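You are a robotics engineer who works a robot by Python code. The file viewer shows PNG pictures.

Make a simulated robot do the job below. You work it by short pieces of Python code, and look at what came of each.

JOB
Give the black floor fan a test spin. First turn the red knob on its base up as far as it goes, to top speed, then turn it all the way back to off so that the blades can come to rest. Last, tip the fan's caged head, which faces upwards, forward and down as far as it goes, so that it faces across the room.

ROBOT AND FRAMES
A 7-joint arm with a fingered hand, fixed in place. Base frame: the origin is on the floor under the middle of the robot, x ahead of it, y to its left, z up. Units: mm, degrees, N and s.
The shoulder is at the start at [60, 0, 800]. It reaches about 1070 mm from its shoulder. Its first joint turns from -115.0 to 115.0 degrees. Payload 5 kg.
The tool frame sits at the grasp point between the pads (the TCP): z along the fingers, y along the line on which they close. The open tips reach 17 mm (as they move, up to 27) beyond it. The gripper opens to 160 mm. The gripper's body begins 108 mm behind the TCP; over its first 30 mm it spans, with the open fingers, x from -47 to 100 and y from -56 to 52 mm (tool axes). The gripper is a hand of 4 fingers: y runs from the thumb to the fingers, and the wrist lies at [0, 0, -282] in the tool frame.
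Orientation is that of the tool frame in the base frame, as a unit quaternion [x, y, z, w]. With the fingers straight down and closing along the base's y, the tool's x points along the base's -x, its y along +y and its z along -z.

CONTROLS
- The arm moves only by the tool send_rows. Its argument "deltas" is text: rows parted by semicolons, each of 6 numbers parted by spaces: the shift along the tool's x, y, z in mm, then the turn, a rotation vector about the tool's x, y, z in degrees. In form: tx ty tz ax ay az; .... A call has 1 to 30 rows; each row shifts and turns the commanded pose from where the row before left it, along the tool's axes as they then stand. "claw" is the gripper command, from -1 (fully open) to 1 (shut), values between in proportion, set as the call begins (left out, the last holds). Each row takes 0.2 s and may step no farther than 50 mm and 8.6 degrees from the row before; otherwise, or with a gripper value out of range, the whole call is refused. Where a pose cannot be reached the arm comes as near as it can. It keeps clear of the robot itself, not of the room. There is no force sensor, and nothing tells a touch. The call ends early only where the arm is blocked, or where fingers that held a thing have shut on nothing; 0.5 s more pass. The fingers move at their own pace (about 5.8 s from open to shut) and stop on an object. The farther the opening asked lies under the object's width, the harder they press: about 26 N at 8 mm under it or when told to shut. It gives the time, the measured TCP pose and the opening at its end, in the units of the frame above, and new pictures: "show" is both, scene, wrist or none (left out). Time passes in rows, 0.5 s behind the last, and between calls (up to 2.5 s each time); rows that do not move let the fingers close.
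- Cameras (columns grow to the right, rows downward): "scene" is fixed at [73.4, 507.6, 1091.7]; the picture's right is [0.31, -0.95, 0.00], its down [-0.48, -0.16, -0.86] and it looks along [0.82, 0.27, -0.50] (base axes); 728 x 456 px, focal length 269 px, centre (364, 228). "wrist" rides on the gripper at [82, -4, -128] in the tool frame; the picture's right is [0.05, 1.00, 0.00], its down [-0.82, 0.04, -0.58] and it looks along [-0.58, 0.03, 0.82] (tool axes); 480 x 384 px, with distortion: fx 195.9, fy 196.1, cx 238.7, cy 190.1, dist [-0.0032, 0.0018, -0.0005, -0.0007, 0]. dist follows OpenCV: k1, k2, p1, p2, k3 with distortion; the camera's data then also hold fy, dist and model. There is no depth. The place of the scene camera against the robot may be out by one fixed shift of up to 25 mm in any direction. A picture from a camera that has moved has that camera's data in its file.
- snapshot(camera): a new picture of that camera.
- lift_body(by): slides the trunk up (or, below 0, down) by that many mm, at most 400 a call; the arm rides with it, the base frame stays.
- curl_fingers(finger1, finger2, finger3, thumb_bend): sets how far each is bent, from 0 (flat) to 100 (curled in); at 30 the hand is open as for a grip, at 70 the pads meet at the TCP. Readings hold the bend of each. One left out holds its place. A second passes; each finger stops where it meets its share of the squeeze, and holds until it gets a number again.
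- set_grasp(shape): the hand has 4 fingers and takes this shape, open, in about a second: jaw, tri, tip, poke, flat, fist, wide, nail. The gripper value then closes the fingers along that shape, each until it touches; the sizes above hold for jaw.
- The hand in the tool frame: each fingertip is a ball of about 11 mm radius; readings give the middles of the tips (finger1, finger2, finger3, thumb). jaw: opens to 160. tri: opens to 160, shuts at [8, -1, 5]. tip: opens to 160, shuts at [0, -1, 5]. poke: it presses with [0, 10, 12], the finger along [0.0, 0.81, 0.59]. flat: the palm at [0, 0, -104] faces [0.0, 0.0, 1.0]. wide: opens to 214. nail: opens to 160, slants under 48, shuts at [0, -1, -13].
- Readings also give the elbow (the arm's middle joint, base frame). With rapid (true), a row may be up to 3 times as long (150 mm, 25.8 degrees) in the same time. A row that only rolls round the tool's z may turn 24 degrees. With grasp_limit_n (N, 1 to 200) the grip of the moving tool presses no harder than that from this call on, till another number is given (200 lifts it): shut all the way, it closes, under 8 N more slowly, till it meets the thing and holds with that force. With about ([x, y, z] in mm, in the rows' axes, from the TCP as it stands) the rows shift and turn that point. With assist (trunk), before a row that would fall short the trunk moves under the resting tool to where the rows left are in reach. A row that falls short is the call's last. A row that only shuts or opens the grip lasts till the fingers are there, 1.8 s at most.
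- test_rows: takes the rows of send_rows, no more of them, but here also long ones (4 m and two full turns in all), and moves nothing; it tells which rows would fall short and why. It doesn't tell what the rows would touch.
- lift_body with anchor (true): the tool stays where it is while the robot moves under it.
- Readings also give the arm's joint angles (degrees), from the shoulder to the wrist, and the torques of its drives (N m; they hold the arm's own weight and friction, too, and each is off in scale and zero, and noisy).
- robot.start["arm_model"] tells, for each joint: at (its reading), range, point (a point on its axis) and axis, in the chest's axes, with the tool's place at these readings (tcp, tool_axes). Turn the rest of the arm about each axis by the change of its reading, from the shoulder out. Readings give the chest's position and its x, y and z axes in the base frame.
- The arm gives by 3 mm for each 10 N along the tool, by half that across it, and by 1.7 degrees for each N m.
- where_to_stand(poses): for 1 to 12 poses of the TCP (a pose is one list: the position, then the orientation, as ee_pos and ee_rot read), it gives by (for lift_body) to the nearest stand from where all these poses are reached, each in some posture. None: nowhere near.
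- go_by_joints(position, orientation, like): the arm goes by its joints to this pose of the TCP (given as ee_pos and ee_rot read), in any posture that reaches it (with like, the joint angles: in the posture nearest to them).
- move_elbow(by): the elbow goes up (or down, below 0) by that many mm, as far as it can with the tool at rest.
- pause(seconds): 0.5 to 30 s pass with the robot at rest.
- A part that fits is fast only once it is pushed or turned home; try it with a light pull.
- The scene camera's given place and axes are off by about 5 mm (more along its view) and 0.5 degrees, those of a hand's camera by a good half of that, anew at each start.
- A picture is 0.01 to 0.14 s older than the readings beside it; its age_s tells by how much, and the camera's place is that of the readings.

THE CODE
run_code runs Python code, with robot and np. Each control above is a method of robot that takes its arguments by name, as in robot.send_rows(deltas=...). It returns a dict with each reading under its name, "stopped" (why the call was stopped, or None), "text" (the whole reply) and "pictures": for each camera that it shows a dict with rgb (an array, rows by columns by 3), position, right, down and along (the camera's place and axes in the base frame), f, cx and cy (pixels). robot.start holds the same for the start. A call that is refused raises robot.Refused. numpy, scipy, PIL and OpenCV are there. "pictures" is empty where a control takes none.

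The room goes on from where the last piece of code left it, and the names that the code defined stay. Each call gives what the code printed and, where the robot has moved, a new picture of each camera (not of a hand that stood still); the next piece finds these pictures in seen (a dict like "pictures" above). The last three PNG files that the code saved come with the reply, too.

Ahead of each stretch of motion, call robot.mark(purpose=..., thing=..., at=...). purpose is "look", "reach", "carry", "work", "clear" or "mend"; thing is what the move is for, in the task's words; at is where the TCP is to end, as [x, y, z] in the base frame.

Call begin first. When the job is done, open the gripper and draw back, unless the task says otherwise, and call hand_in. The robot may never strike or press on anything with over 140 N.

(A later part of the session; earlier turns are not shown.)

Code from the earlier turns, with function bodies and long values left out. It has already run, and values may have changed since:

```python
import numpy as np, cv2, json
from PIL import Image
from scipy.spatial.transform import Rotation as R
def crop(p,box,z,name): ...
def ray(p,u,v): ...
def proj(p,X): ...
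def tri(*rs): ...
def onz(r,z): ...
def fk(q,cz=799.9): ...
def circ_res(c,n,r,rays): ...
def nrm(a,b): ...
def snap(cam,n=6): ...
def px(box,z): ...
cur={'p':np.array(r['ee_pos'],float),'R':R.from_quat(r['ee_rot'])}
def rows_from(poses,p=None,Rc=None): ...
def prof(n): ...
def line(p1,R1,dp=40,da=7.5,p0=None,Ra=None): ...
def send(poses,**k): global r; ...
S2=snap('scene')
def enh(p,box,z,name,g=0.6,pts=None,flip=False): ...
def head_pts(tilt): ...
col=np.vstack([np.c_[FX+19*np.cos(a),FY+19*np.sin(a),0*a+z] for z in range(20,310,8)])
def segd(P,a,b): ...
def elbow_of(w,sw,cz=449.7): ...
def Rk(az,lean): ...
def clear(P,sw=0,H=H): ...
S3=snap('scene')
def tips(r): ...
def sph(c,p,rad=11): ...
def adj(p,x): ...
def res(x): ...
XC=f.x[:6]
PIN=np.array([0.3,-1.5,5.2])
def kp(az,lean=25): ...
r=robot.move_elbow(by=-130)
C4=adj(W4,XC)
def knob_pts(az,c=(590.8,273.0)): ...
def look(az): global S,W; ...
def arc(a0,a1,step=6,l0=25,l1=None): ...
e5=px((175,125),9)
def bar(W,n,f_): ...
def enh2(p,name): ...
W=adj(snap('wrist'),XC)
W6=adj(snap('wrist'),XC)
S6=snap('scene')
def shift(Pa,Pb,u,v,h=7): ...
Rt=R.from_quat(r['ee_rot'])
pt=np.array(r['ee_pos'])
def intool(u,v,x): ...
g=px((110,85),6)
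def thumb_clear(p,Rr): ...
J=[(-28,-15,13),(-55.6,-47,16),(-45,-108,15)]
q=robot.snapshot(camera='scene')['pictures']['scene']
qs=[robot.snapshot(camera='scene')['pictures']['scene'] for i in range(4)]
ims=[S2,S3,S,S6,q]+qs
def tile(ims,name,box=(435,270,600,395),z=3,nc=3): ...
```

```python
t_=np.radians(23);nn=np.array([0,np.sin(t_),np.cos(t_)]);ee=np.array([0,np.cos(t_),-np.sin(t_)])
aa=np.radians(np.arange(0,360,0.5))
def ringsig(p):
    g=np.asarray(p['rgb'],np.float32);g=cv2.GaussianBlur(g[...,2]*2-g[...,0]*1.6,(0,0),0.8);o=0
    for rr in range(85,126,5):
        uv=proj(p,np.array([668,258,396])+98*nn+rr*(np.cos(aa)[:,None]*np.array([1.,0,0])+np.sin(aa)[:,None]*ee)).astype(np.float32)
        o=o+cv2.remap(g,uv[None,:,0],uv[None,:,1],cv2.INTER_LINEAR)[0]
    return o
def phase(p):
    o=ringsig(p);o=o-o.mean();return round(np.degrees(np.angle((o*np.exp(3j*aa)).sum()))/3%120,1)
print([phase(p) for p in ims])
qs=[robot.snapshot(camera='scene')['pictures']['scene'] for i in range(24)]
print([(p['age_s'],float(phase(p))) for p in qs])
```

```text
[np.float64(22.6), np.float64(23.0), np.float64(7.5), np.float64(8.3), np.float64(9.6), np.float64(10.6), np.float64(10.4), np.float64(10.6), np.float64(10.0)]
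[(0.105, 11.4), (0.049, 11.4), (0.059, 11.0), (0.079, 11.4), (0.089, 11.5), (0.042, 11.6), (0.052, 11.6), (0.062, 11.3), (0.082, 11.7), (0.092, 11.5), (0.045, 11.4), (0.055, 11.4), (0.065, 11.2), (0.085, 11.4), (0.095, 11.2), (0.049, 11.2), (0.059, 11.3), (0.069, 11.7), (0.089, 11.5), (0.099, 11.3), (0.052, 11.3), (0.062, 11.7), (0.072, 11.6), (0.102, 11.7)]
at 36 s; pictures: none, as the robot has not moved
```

```python
ws=[robot.snapshot(camera='wrist')['pictures']['wrist'] for i in range(16)]
print([p['age_s'] for p in ws])
G=[cv2.GaussianBlur(np.asarray(p['rgb'],np.float32).mean(2),(0,0),3) for p in ws]
print([round(float(np.abs(g/g.mean()-G[0]/G[0].mean())[:200].max()),3) for g in G])
tile(ws[:12],'a.png',box=(0,0,480,260),z=1,nc=3)
```

```text
[0.049, 0.036, 0.046, 0.046, 0.032, 0.042, 0.019, 0.019, 0.029, 0.039, 0.049, 0.036, 0.036, 0.046, 0.022, 0.032]
[0.0, 0.109, 0.11, 0.11, 0.021, 0.017, 0.113, 0.106, 0.112, 0.107, 0.11, 0.012, 0.024, 0.035, 0.109, 0.107]
at 39 s; pictures: a.png
```

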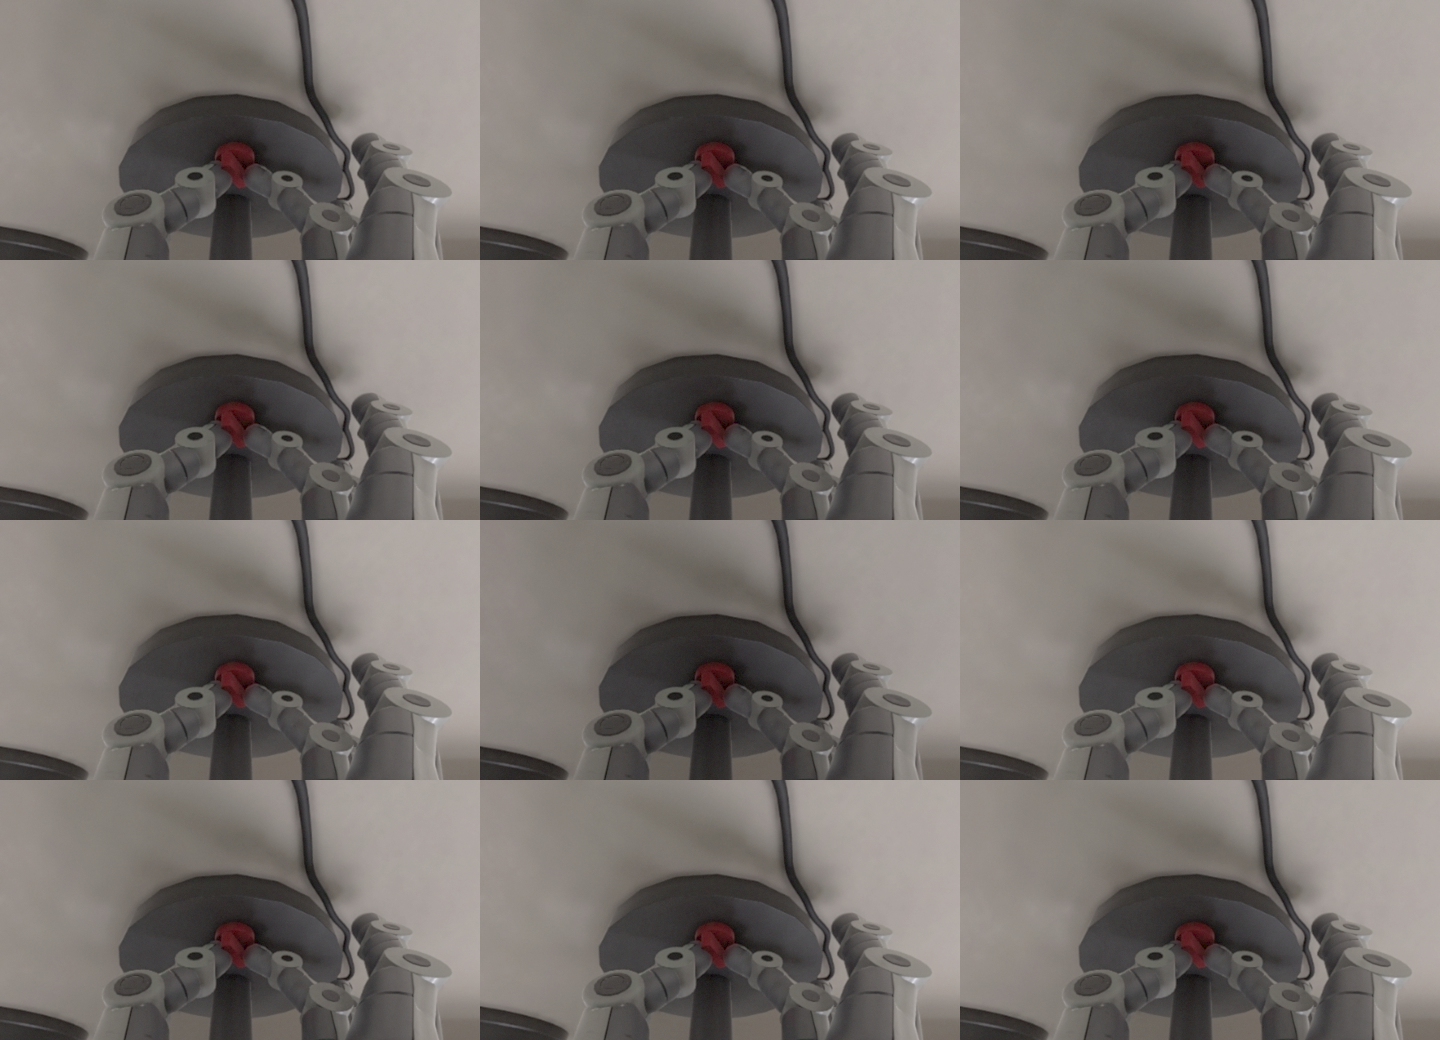

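```python
KC=np.array([588.8,273.3,43.3])
P=arc(180,262,6,21,33)
print(robot.test_rows(deltas=rows_from(P))['text'])
robot.mark(purpose="work",thing="red knob: turn it back to off",at=[float(round(v)) for v in P[-1][0]])
send(P);look(252);enh2(W,'c.png');print(phase(S))
```

```text
every row is in reach
fingertips at the last pose, as now bent (base frame): [[491.0, 261.0, 30.0], [571.0, 276.0, 44.0], [498.0, 311.0, 62.0], [603.0, 271.0, 46.0]]
clock: 44.2
ee_pos: [588.8, 274.8, 49.8]
ee_rot: [-0.627, 0.724, 0.189, 0.217]
grip_width: 8.8
shape: tip
bend: [28.0, 67.0, 28.0, 69.0]
fingertips: [[29.7, 94.2, 4.9], [0.2, 16.3, 6.4], [-30.0, 93.6, 3.8], [-0.4, -13.1, 2.2]]
joint angles: [-56.6, 77.8, -55.8, 103.0, -40.5, -90.7, -18.3]
joint torques: [3.6, -23.45, -13.04, 0.09, -1.26, -0.76, -0.29]
elbow: [297.0, 299.5, 509.3]
joints allow a turn about the tool's z of: [210.0, -140.0]
trunk travel left (down, up): [-59.0, 931.0]
chest position: [0.6, 0.8, 449.6]
chest axes: [[1.0, 0.0002, -0.0001], [-0.0002, 1.0, -0.0001], [0.0001, 0.0001, 1.0]]
stopped None
err [1.84 3.85 1.98] [ 0.45  0.03 -0.19]
[[492.38 266.36  29.49]
 [573.14 280.45  44.37]
 [500.04 314.98  63.31]
 [601.98 274.47  48.16]]
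120.0
at 44 s; pictures: scene, wrist, a.png, b.png, c.png
```

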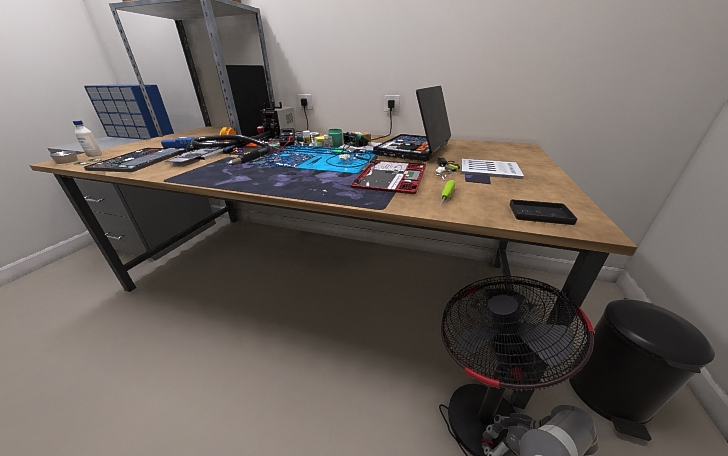

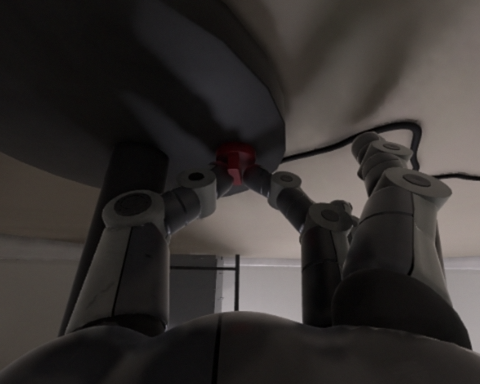

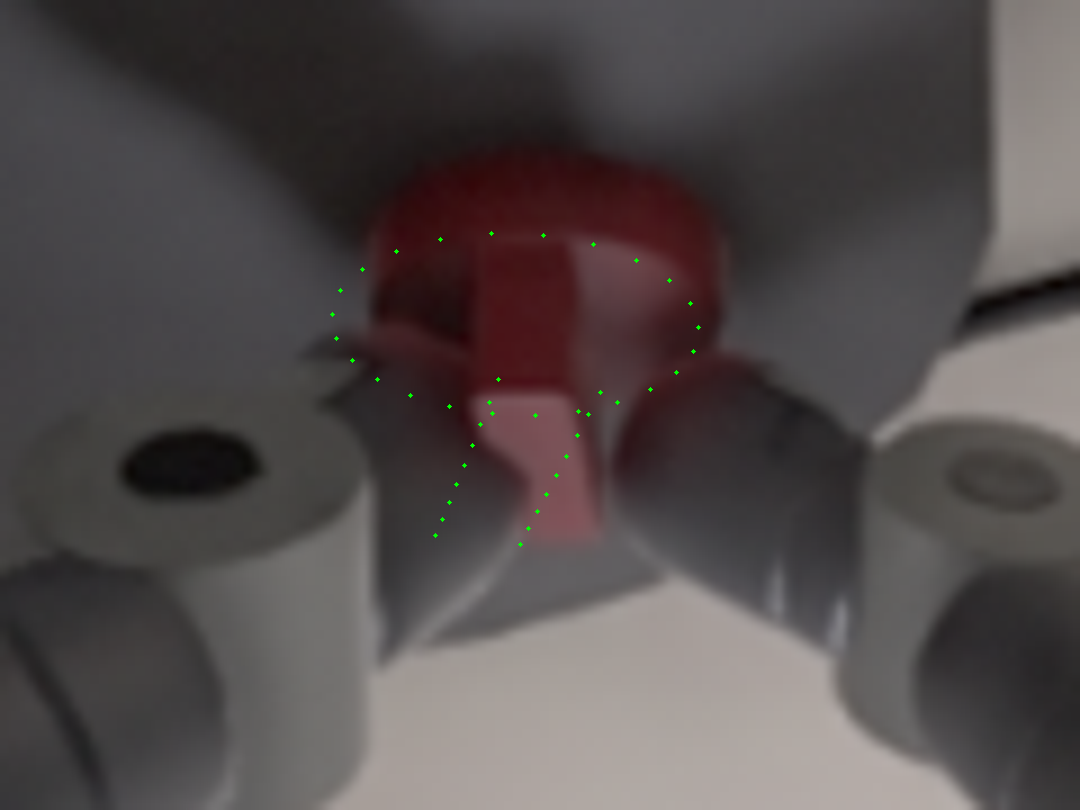

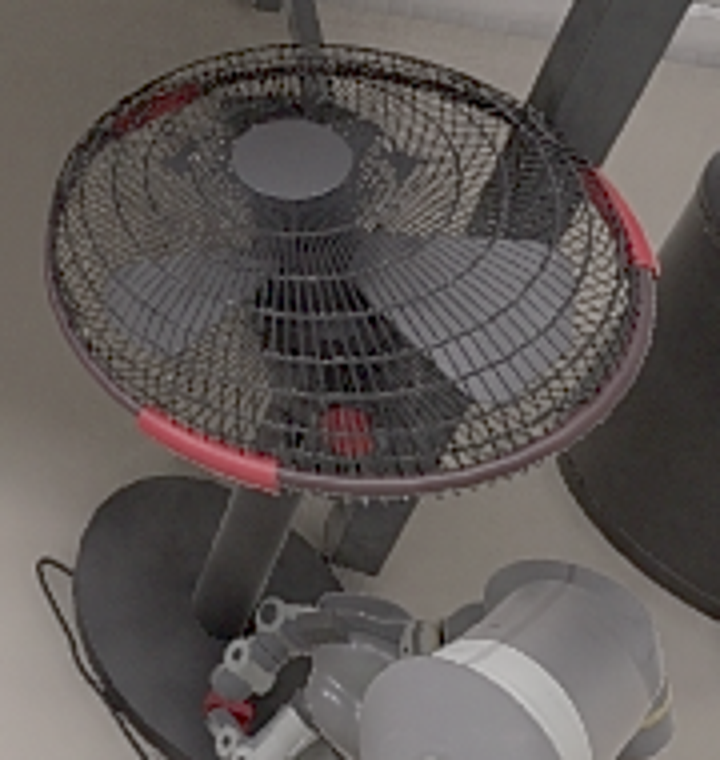

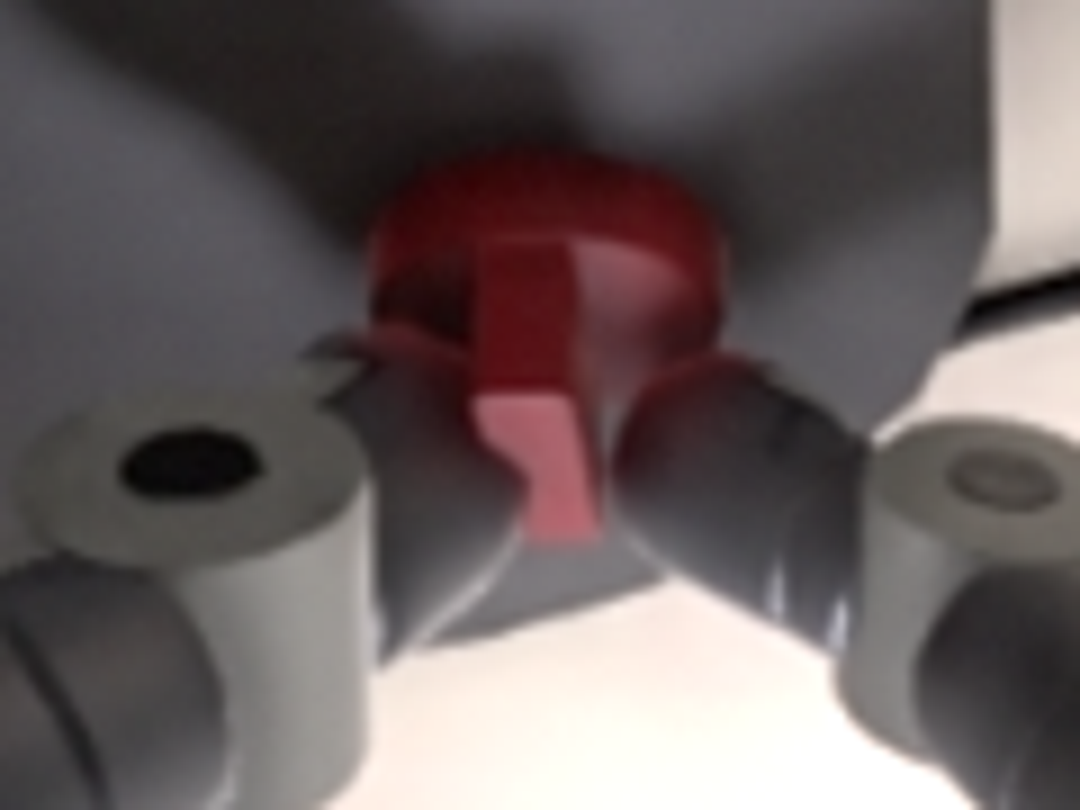

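```python
bar(W,(521,395),(558,540));W7=W
print('thumb clear',thumb_clear(np.array(r['ee_pos']),R.from_quat(r['ee_rot'])))
def spin(n=10):
    qs=[robot.snapshot(camera='scene')['pictures']['scene'] for i in range(n)]
    print([(p['age_s'],float(phase(p))) for p in qs])
    ws=[robot.snapshot(camera='wrist')['pictures']['wrist'] for i in range(n)]
    G=[cv2.GaussianBlur(np.asarray(p['rgb'],np.float32).mean(2),(0,0),3) for p in ws]
    print([round(float(np.abs(g/g.mean()-G[0]/G[0].mean())[:200].max()),3) for g in G])
spin()
W=adj(snap('wrist'),XC);enh2(W,'a.png');print(W['position']-W7['position'])
S7=snap('scene');enh(S7,(460,395,540,456),14,'b.png',0.5)
```

```text
az 269.9495770127919 len 29.33219318917198 c [588.28 273.87  46.75]
thumb clear 2.7039089842143937
[(0.074, 81.9), (0.074, 81.0), (0.074, 81.5), (0.074, 81.1), (0.074, 81.0), (0.074, 80.6), (0.074, 81.4), (0.074, 80.9), (0.074, 81.3), (0.074, 81.5)]
[0.0, 0.022, 0.03, 0.021, 0.019, 0.012, 0.029, 0.013, 0.031, 0.014]
[ 0.1 -0.1  0. ]
at 46 s; pictures: a.png, b.png
```

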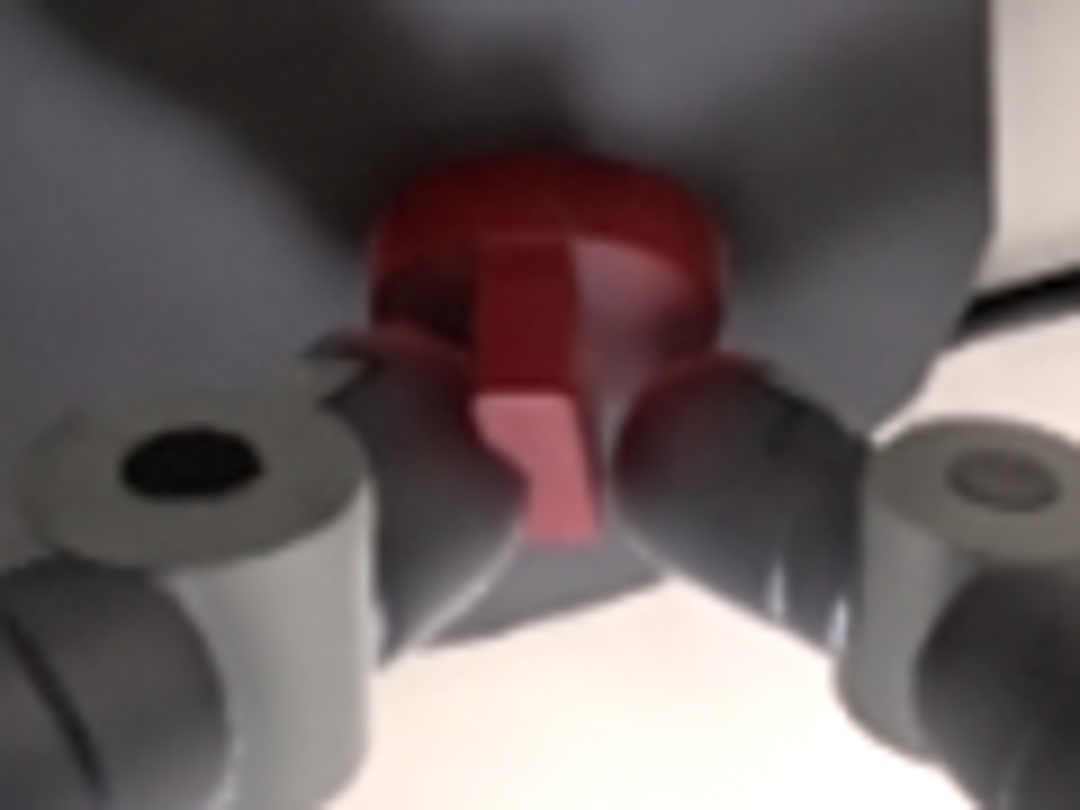

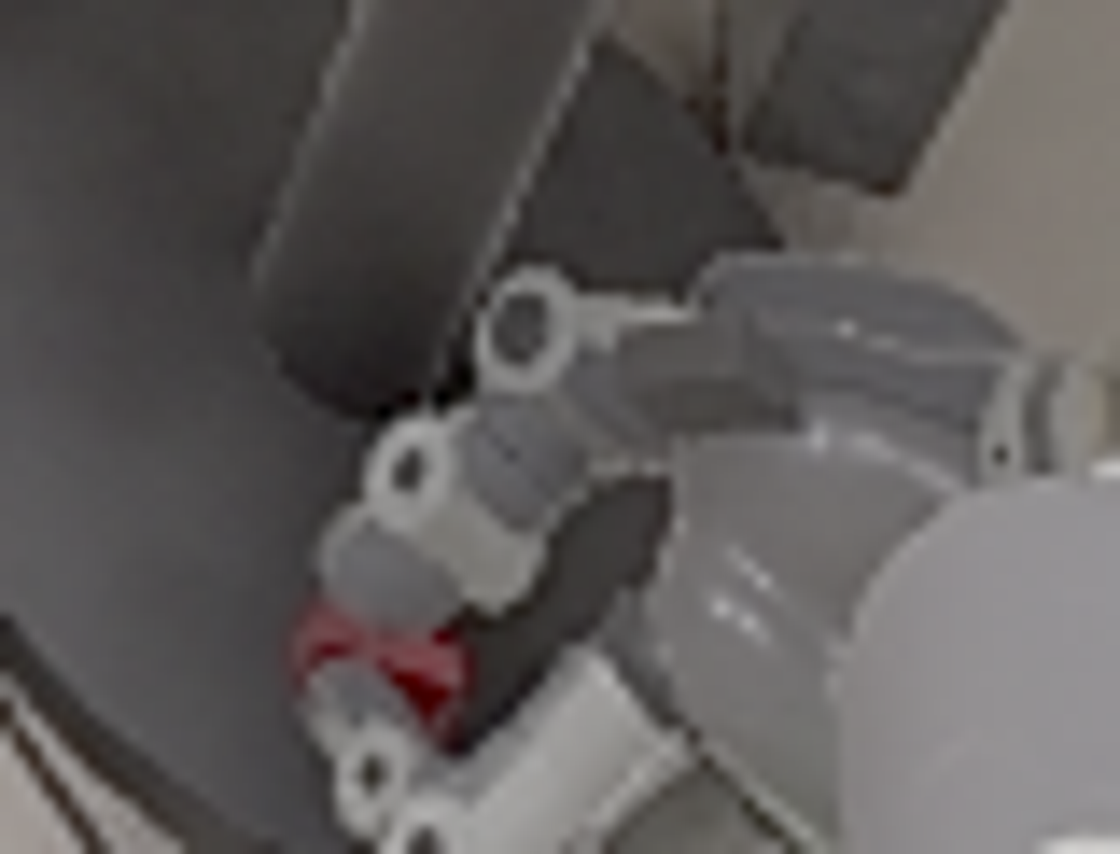

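```python
p0=cur['p']+[0.7,3.2,1.0];Ry=R.from_euler('y',-4,degrees=True);c_=p0+cur['R'].apply(PIN)
R1=Ry*cur['R'];p1=c_-R1.apply(PIN)
P=[(cur['p']+(p1-cur['p'])*min(1,2*t),R.from_euler('y',-4*t,degrees=True)*cur['R']) for t in (.25,.5,.75,1)]
P+=[(p1+[0,0,3],R1),(p1+[-1,-2,11],R1),(p1+[-5,-6,23],R1),(p1+[-13,-9,35],R1),(p1+[-22,-10,43],R1)]
robot.mark(purpose="clear",thing="red knob",at=[float(round(v)) for v in P[-1][0]])
send(P,claw=0.77)
W8=adj(snap('wrist'),XC);enh(W8,(160,105,280,195),9,'a.png',0.6,pts=knob_pts(270,(588.3,273.9)))
```

```text
clock: 47.8
ee_pos: [566.1, 263.8, 92.3]
ee_rot: [-0.635, 0.715, 0.164, 0.242]
grip_width: 18.6
shape: tip
bend: [2.0, 65.0, 2.0, 66.0]
fingertips: [[29.3, 124.1, -14.7], [0.2, 20.1, 5.9], [-29.7, 123.8, -15.2], [0.0, -21.9, 3.9]]
joint angles: [-61.7, 72.8, -59.4, 113.1, -38.9, -91.3, -23.5]
joint torques: [0.12, -22.96, -12.21, -2.69, 1.18, -0.45, 0.1]
elbow: [268.0, 316.1, 542.5]
joints allow a turn about the tool's z of: [220.0, -160.0]
trunk travel left (down, up): [-59.0, 931.0]
chest position: [0.6, 0.8, 449.4]
chest axes: [[1.0, 0.0, -0.0001], [0.0, 1.0, -0.0002], [0.0001, 0.0002, 1.0]]
stopped None
err [ 0.76 -0.35  0.62] [ 0.18 -0.24 -0.02]
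at 48 s; pictures: scene, wrist, a.png
```

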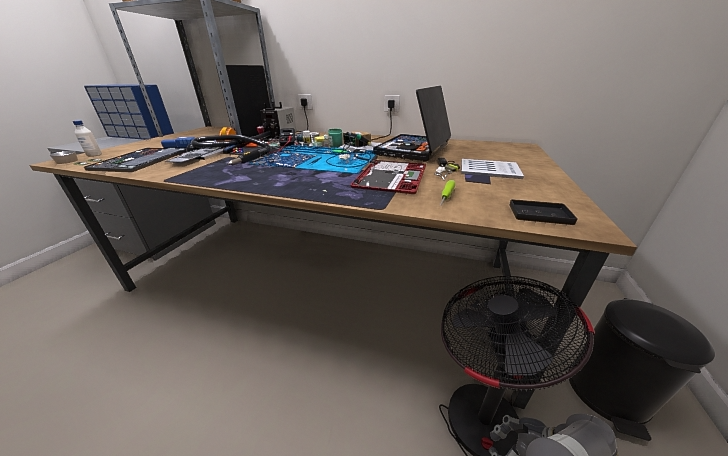

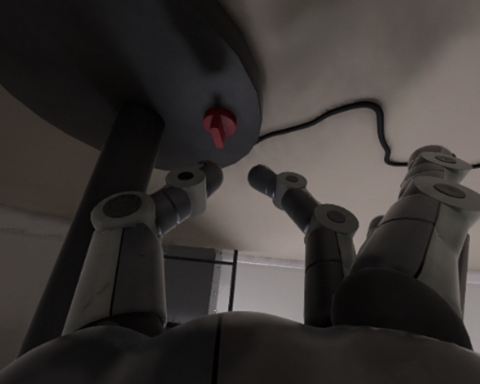

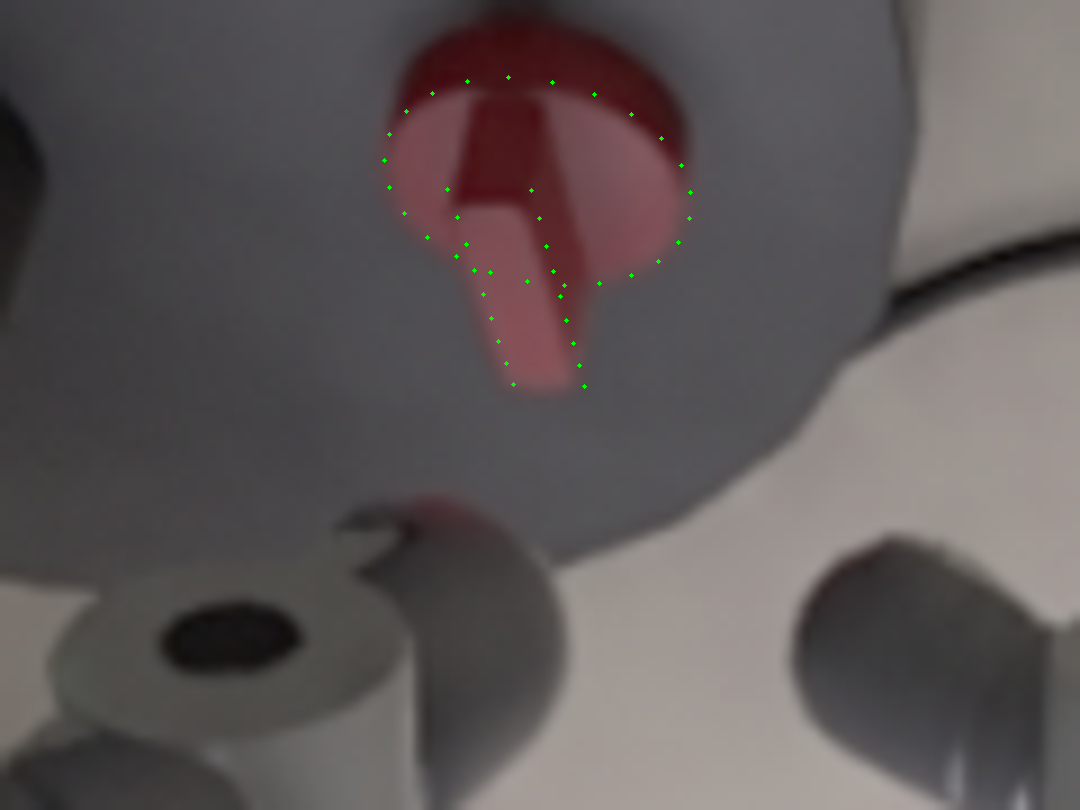

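```python
def kp2(az,crank=None,lean=25,roll=3,uo=7.5,z=45.2):
    crank=az if crank is None else crank
    l=np.array([np.cos(np.radians(az)),np.sin(np.radians(az)),0])
    Rr=R.from_rotvec(-l*np.radians(roll))*Rk(az,lean)
    t=np.clip((256-az)/76,0,1);c=np.array([587.5-0.8*t,274.5-1.2*t,z])+uo*np.array([np.cos(np.radians(crank)),np.sin(np.radians(crank)),0])
    return c-Rr.apply([0.3,-0.5,5.2]),Rr
pg,Rg=kp2(256,264)
tt=pg+Rg.apply([[0,15,6],[0,-17,4],[30,94,4]]);print(tt,thumb_clear(pg,Rg),thumb_clear(*kp2(260,288)))
assert abs(tt[0,2]-tt[1,2])<1
p0=cur['p'];rv=(cur['R'].inv()*Rg).as_rotvec();P=[]
for t in prof(7):
    m=pg+[0,-3,28];P.append(((1-t)**2*p0+2*t*(1-t)*m+t*t*pg,cur['R']*R.from_rotvec(rv*min(1,t*1.3))))
robot.mark(purpose="mend",thing="red knob: pinch its bar properly",at=[float(round(v)) for v in pg])
send(P);W9=adj(snap('wrist'),XC);T=tips(r);print(T)
enh(W9,(175,125,295,215),9,'c.png',0.6,pts=np.vstack([knob_pts(269.3,(588.3,274.5)),T[[1,3]]]))
```

```text
[[571.81 271.39  45.41]
 [602.71 262.81  45.55]
 [487.93 263.41  38.7 ]] 12.647501705927308 6.314439399914956
clock: 49.6
ee_pos: [587.6, 265.4, 51.9]
ee_rot: [-0.599, 0.77, 0.155, 0.155]
grip_width: 18.6
shape: tip
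bend: [2.0, 65.0, 2.0, 66.0]
fingertips: [[29.3, 124.1, -14.7], [0.2, 20.1, 5.9], [-29.7, 123.8, -15.2], [0.0, -21.9, 3.9]]
joint angles: [-60.4, 78.1, -59.6, 102.3, -48.5, -86.3, -7.1]
joint torques: [-0.35, -24.46, -12.04, -2.75, 1.04, -0.4, -0.03]
elbow: [278.5, 316.1, 509.4]
joints allow a turn about the tool's z of: [190.0, -150.0]
trunk travel left (down, up): [-59.0, 931.0]
chest position: [-0.7, -0.1, 448.6]
chest axes: [[1.0, 0.0, -0.0001], [0.0, 1.0, -0.0002], [0.0001, 0.0002, 1.0]]
stopped None
err [1.59 0.17 1.84] [0.16 0.   0.43]
[[459.49 262.59  59.33]
 [568.35 272.44  47.55]
 [473.57 313.91  84.81]
 [609.07 261.93  47.21]]
at 50 s; pictures: scene, wrist, c.png
```

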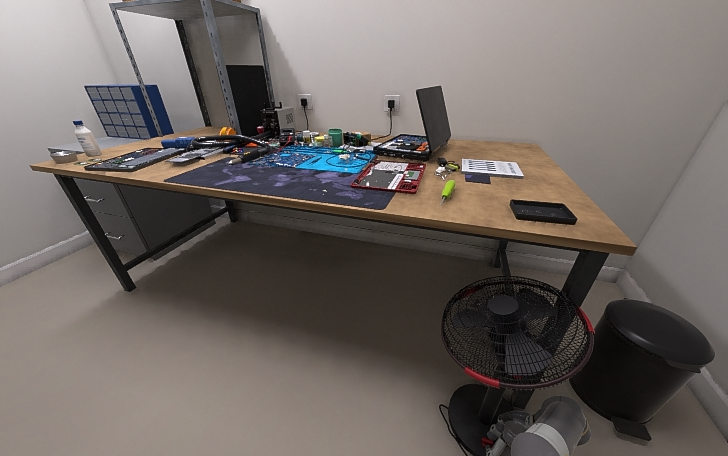

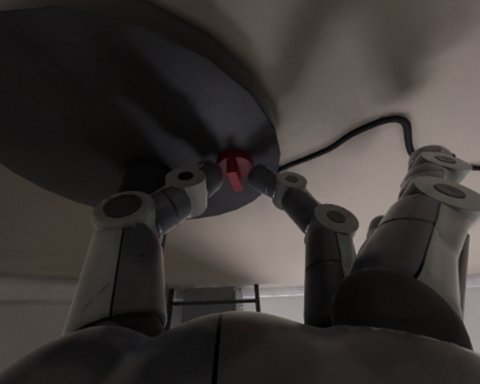

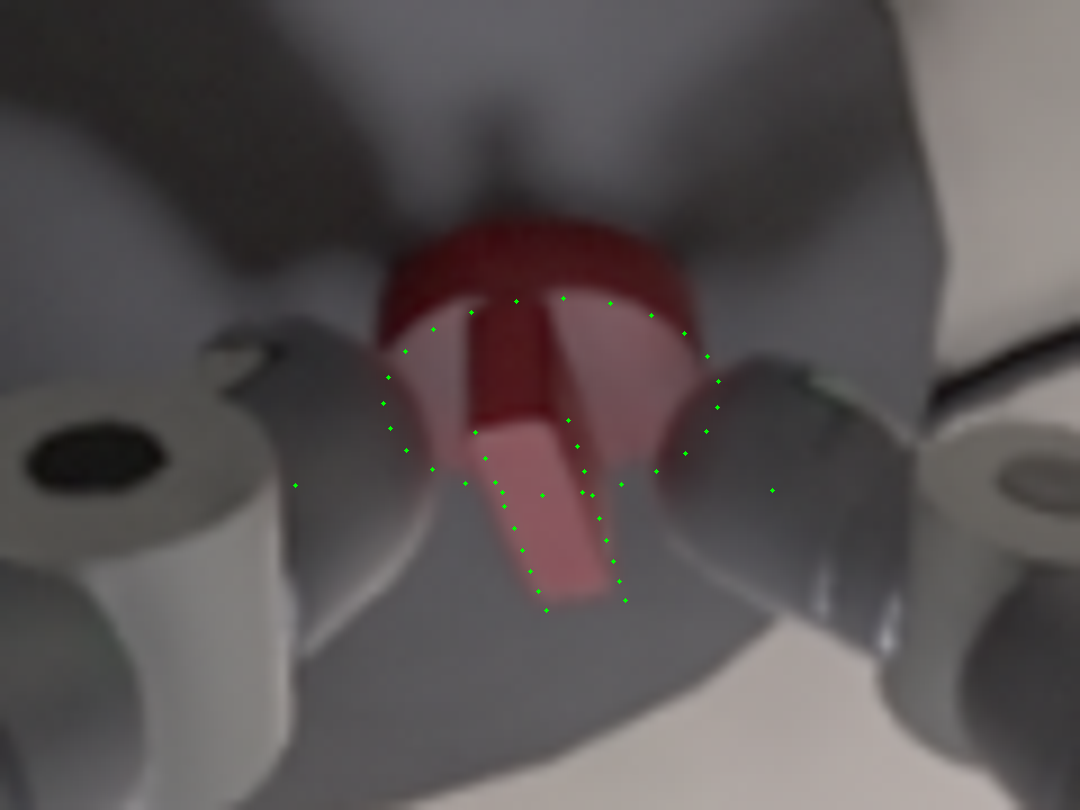

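```python
cur['p']=cur['p']+[0,0,1.9]
robot.mark(purpose="work",thing="red knob: turn it up to top speed",at=[float(round(v)) for v in kp2(215)[0]])
send([kp2(256,262)],claw=1,grasp_limit_n=18)
W=adj(snap('wrist'),XC);enh2(W,'a.png');print(tips(r))
```

```text
clock: 50.3
ee_pos: [586.6, 265.4, 51.0]
ee_rot: [-0.599, 0.77, 0.155, 0.155]
grip_width: 6.8
shape: tip
bend: [2.0, 67.0, 2.0, 68.0]
fingertips: [[29.3, 124.1, -14.7], [0.1, 17.0, 7.2], [-29.7, 123.8, -15.2], [-0.1, -16.8, 5.1]]
joint angles: [-60.4, 78.2, -59.5, 102.3, -48.4, -86.3, -7.2]
joint torques: [1.3, -25.0, -12.4, -3.25, 0.96, -0.36, -0.03]
elbow: [276.1, 314.4, 506.2]
joints allow a turn about the tool's z of: [190.0, -150.0]
trunk travel left (down, up): [-59.0, 931.0]
chest position: [-0.7, -0.1, 448.6]
chest axes: [[1.0, 0.0, 0.0], [0.0, 1.0, -0.0002], [0.0, 0.0002, 1.0]]
stopped None
err [0.85 0.14 0.94] [0.16 0.   0.43]
[[458.49 262.59  58.43]
 [570.46 272.35  45.35]
 [472.57 313.91  83.91]
 [603.2  263.72  45.54]]
at 50 s; pictures: scene, wrist, a.png
```

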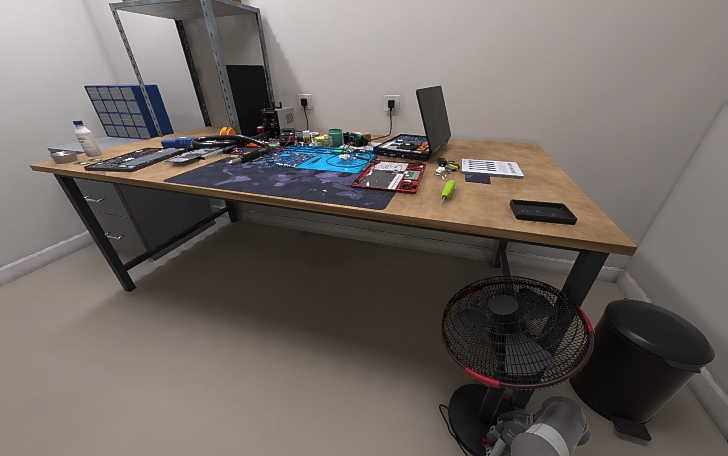

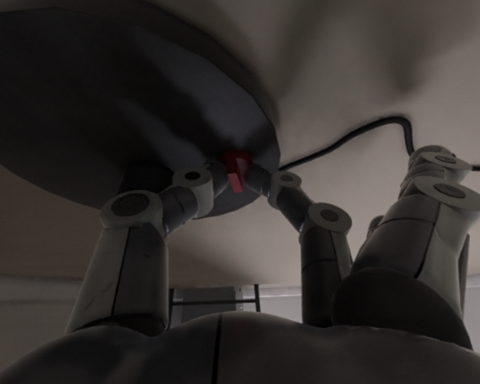

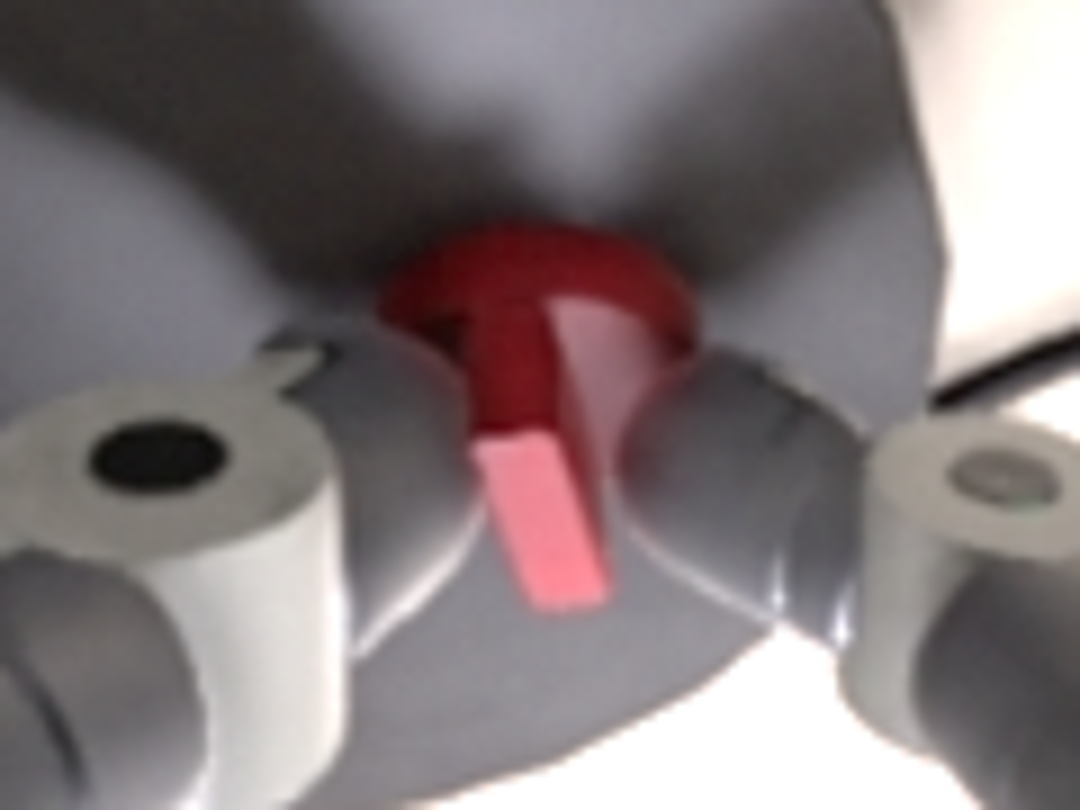

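```python
W=adj(snap('wrist'),XC);enh2(W,'a.png');print(W['position']-W9['position'])
```

```text
[-0.3  0.1 -2.7]
at 50 s; pictures: a.png
```

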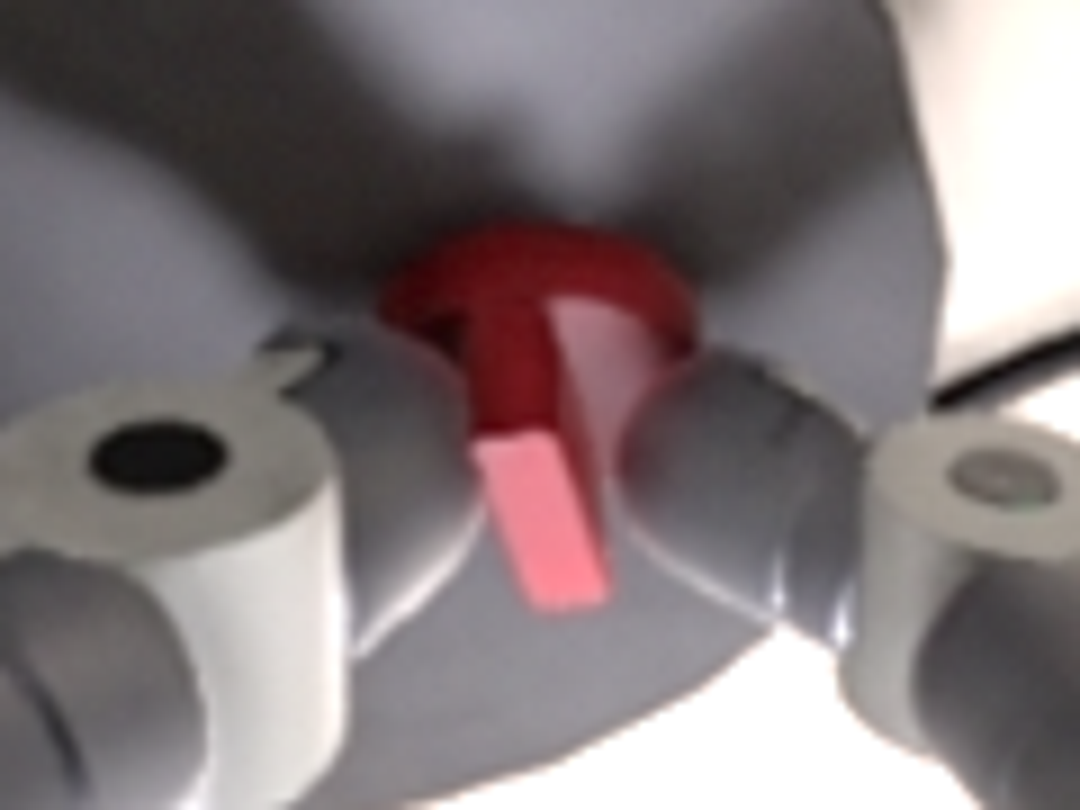

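```python
def arc2(a0,a1,c0=None,c1=None,step=6,**k):
    c0=a0 if c0 is None else c0;c1=a1 if c1 is None else c1;n=1
    while np.diff(np.r_[0,prof(n)]).max()*abs(a1-a0)>step:n+=1
    return [kp2(a0+(a1-a0)*t,c0+(c1-c0)*t,**k) for t in prof(n)]
send(arc2(256,222,262,222))
W=adj(snap('wrist'),XC);enh2(W,'a.png');print(tips(r))
```

```text
clock: 52.2
ee_pos: [581.0, 268.2, 49.7]
ee_rot: [-0.345, 0.913, 0.104, 0.193]
grip_width: 9.6
shape: tip
bend: [27.0, 68.0, 27.0, 68.0]
fingertips: [[30.0, 95.2, 4.4], [0.0, 15.6, 6.2], [-30.0, 94.4, 4.5], [0.3, -15.6, 2.9]]
joint angles: [-69.8, 75.0, -57.7, 112.9, -43.7, -67.2, 11.8]
joint torques: [0.81, -21.92, -12.45, -1.16, 0.45, -0.06, -0.13]
elbow: [224.3, 342.1, 531.7]
joints allow a turn about the tool's z of: [360.0, -130.0]
trunk travel left (down, up): [-59.0, 931.0]
chest position: [1.2, 0.2, 450.3]
chest axes: [[1.0, 0.0, 0.0], [0.0, 1.0, -0.0002], [0.0, 0.0002, 1.0]]
stopped None
err [ 1.03  0.36 -0.36] [0.27 0.08 0.12]
[[497.85 322.43  38.4 ]
 [572.29 281.75  44.98]
 [539.67 357.24  63.7 ]
 [592.05 257.41  46.07]]
at 52 s; pictures: scene, wrist, a.png
```

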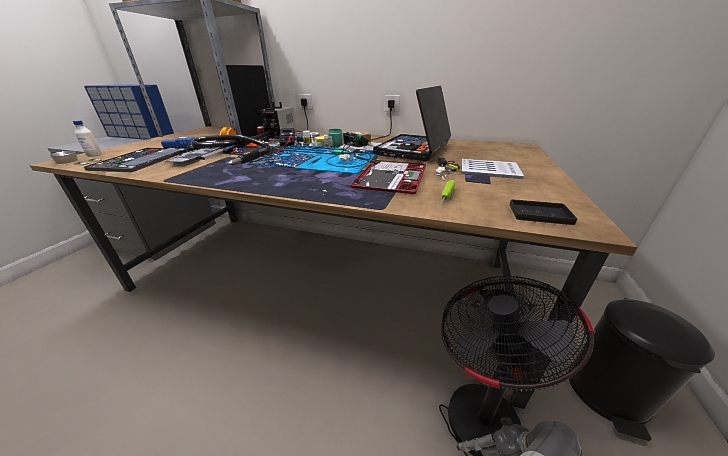

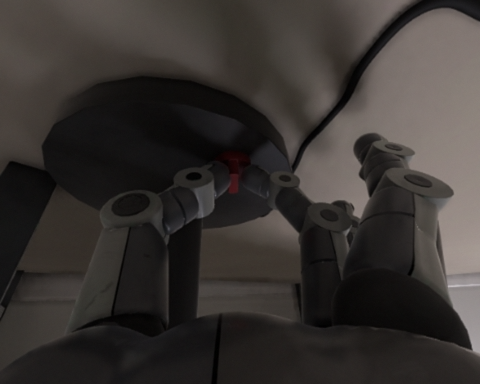

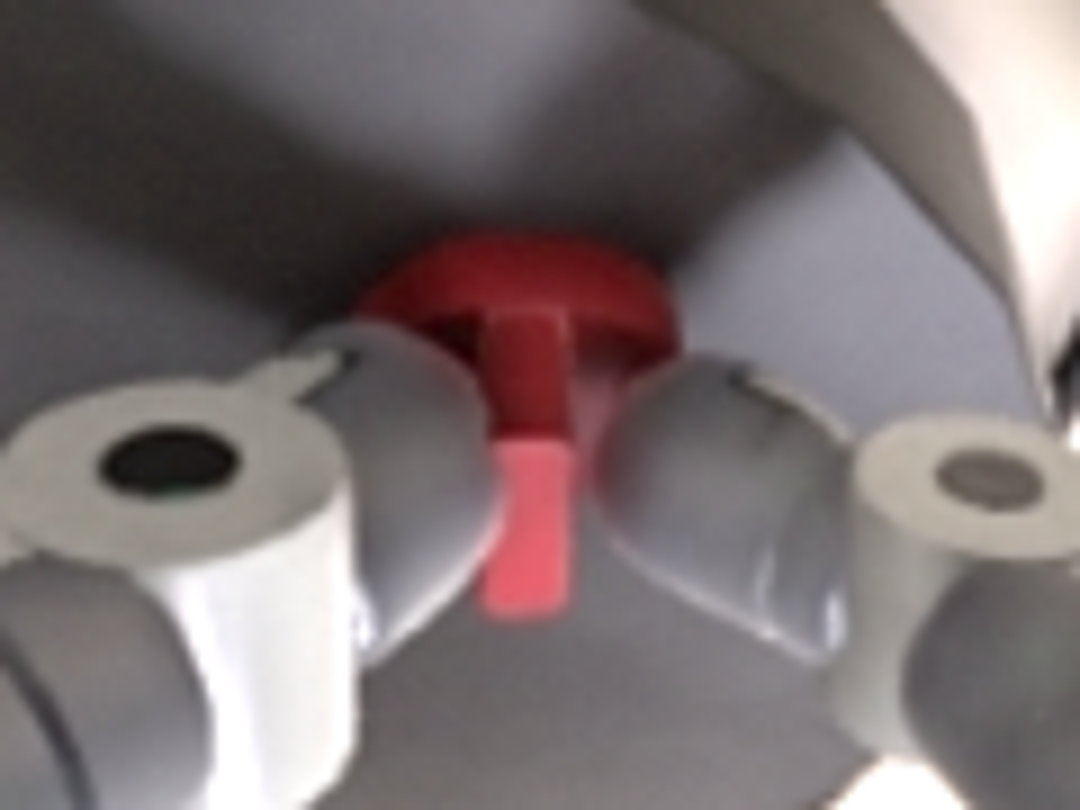

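```python
robot.mark(purpose="work",thing="red knob: turn it up to top speed",at=[float(round(v)) for v in kp2(185,190)[0]])
send(arc2(222,185,222,190))
W=adj(snap('wrist'),XC);enh2(W,'a.png');print(tips(r));S=snap('scene',3)
def fanshift(Sa,Sb):
    for (u_,v_,z) in [(500,384,474),(467,370,447),(591,331,560),(576,307,550),(517,372,396)]:
        d=shift(Sa,Sb,u_,v_);print(d,onz(ray(Sb,u_+d[0],v_+d[1]),z)-onz(ray(Sb,u_,v_),z))
fanshift(S7,S)
```

```text
clock: 54.2
ee_pos: [578.0, 270.5, 50.1]
ee_rot: [-0.041, 0.975, 0.034, 0.214]
grip_width: 9.7
shape: tip
bend: [27.0, 71.0, 27.0, 68.0]
fingertips: [[30.0, 95.2, 4.4], [-0.2, 10.7, 4.4], [-30.0, 94.4, 4.5], [-0.3, -17.9, 4.4]]
joint angles: [-77.7, 71.7, -54.8, 113.7, -56.1, -40.3, 46.0]
joint torques: [-2.16, -23.57, -10.45, -3.6, 1.19, -0.11, 0.22]
elbow: [170.1, 358.5, 549.1]
joints allow a turn about the tool's z of: [310.0, -140.0]
trunk travel left (down, up): [-59.0, 931.0]
chest position: [-1.2, 0.1, 448.6]
chest axes: [[1.0, -0.0002, 0.0], [0.0002, 1.0, -0.0002], [0.0, 0.0002, 1.0]]
stopped None
err [ 0.57 -1.65  0.04] [-0.21  0.09  0.44]
[[543.67 363.57  38.15]
 [578.99 281.52  46.72]
 [598.09 366.7   63.24]
 [581.79 253.09  45.37]]
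[-0.12  0.  ] [-0.09  0.27  0.  ]
[0. 0.] [0. 0. 0.]
[0. 0.] [0. 0. 0.]
[0.   0.12] [-0.51  0.15  0.  ]
[-1.12 -6.  ] [17.74  0.27  0.  ]
at 55 s; pictures: scene, wrist, a.png
```

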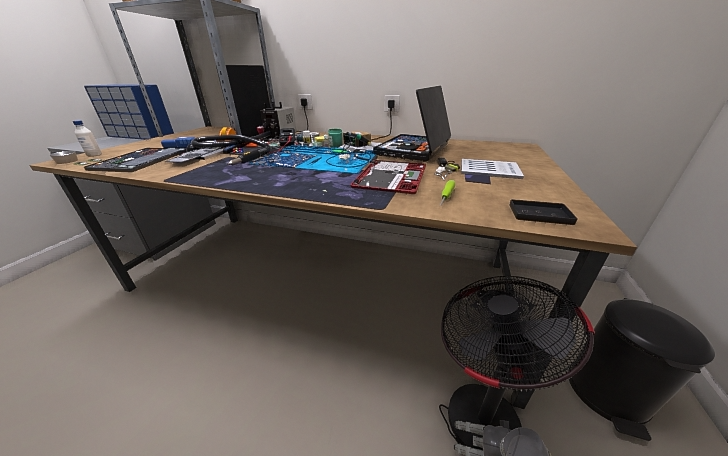

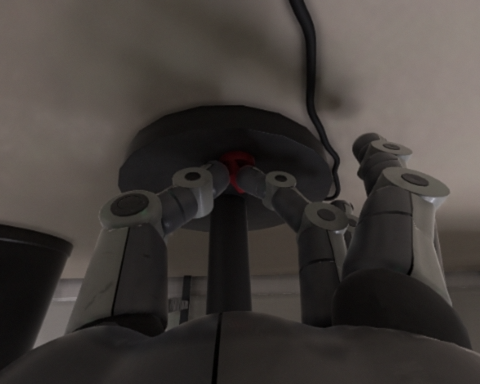

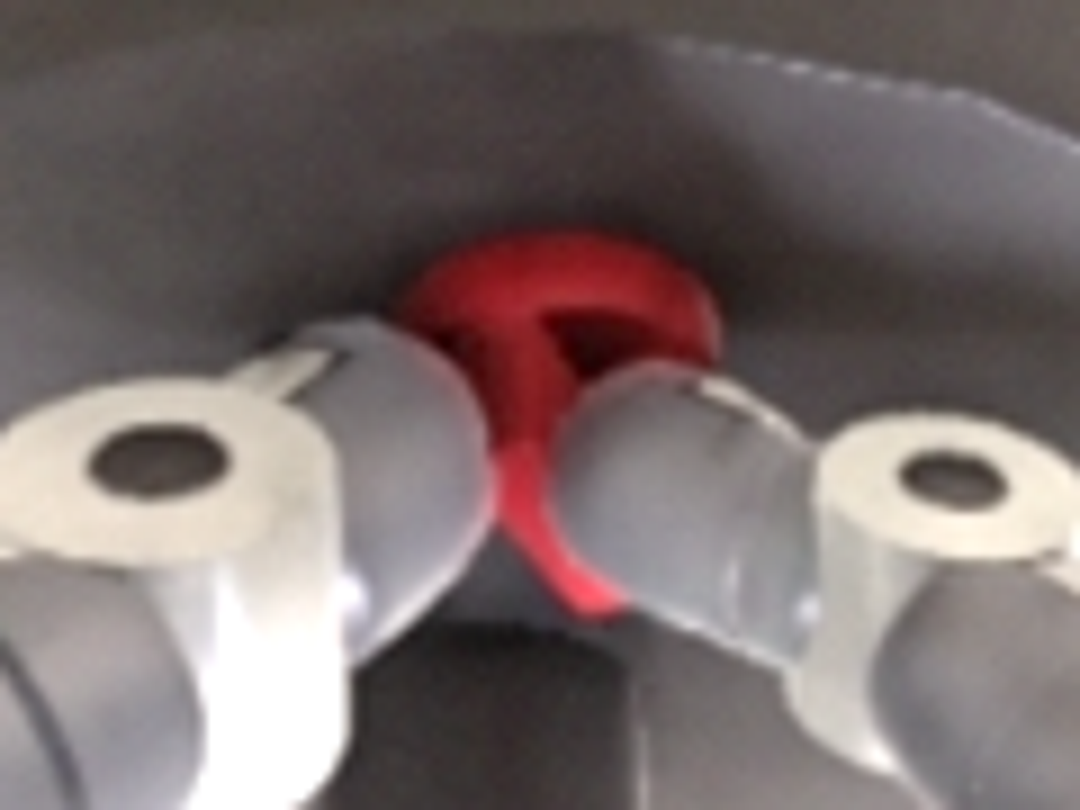

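```python
bar(W,(497,505),(580,612));print(onz(ray(W,*e5(508,325)),33.5),onz(ray(W,*e5(612,607)),46.75))
robot.mark(purpose="work",thing="red knob: turn it back to off",at=[float(round(v)) for v in kp2(260,290)[0]])
send(arc2(185,260,190,290,z=44.8),grasp_limit_n=8)
W=adj(snap('wrist'),XC);enh2(W,'a.png');print(tips(r))
enh(W,(175,125,295,215),9,'c.png',0.6,pts=knob_pts(269.3,(588.8,274)))
print(thumb_clear(np.array(r['ee_pos']),R.from_quat(r['ee_rot'])))
```

```text
az 208.6083752869169 len 21.53165181931286 c [592.66 272.43  46.75]
[574.4  267.49  33.5 ] [600.85 280.59  46.75]
clock: 57.9
ee_pos: [588.9, 262.4, 50.5]
ee_rot: [-0.624, 0.751, 0.158, 0.148]
grip_width: 8.9
shape: tip
bend: [27.0, 70.0, 27.0, 68.0]
fingertips: [[30.1, 94.2, 5.7], [-0.1, 11.9, 5.2], [-29.6, 93.6, 5.0], [-0.8, -14.4, 3.9]]
joint angles: [-59.5, 79.0, -60.1, 100.5, -49.0, -88.2, -8.6]
joint torques: [-0.31, -25.23, -11.92, -4.8, 2.65, 0.69, -0.09]
elbow: [283.1, 310.6, 502.9]
joints allow a turn about the tool's z of: [190.0, -150.0]
trunk travel left (down, up): [-59.0, 931.0]
chest position: [-1.3, -0.1, 449.3]
chest axes: [[1.0, -0.0001, 0.0002], [0.0001, 1.0, -0.0001], [-0.0002, 0.0001, 1.0]]
stopped None
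err [-0.59 -3.2   0.84] [-0.16  0.04  0.12]
[[491.02 254.17  37.67]
 [577.34 266.72  46.46]
 [502.2  306.92  63.31]
 [603.31 262.29  46.54]]
8.84864386417976
at 58 s; pictures: scene, wrist, a.png, c.png
```

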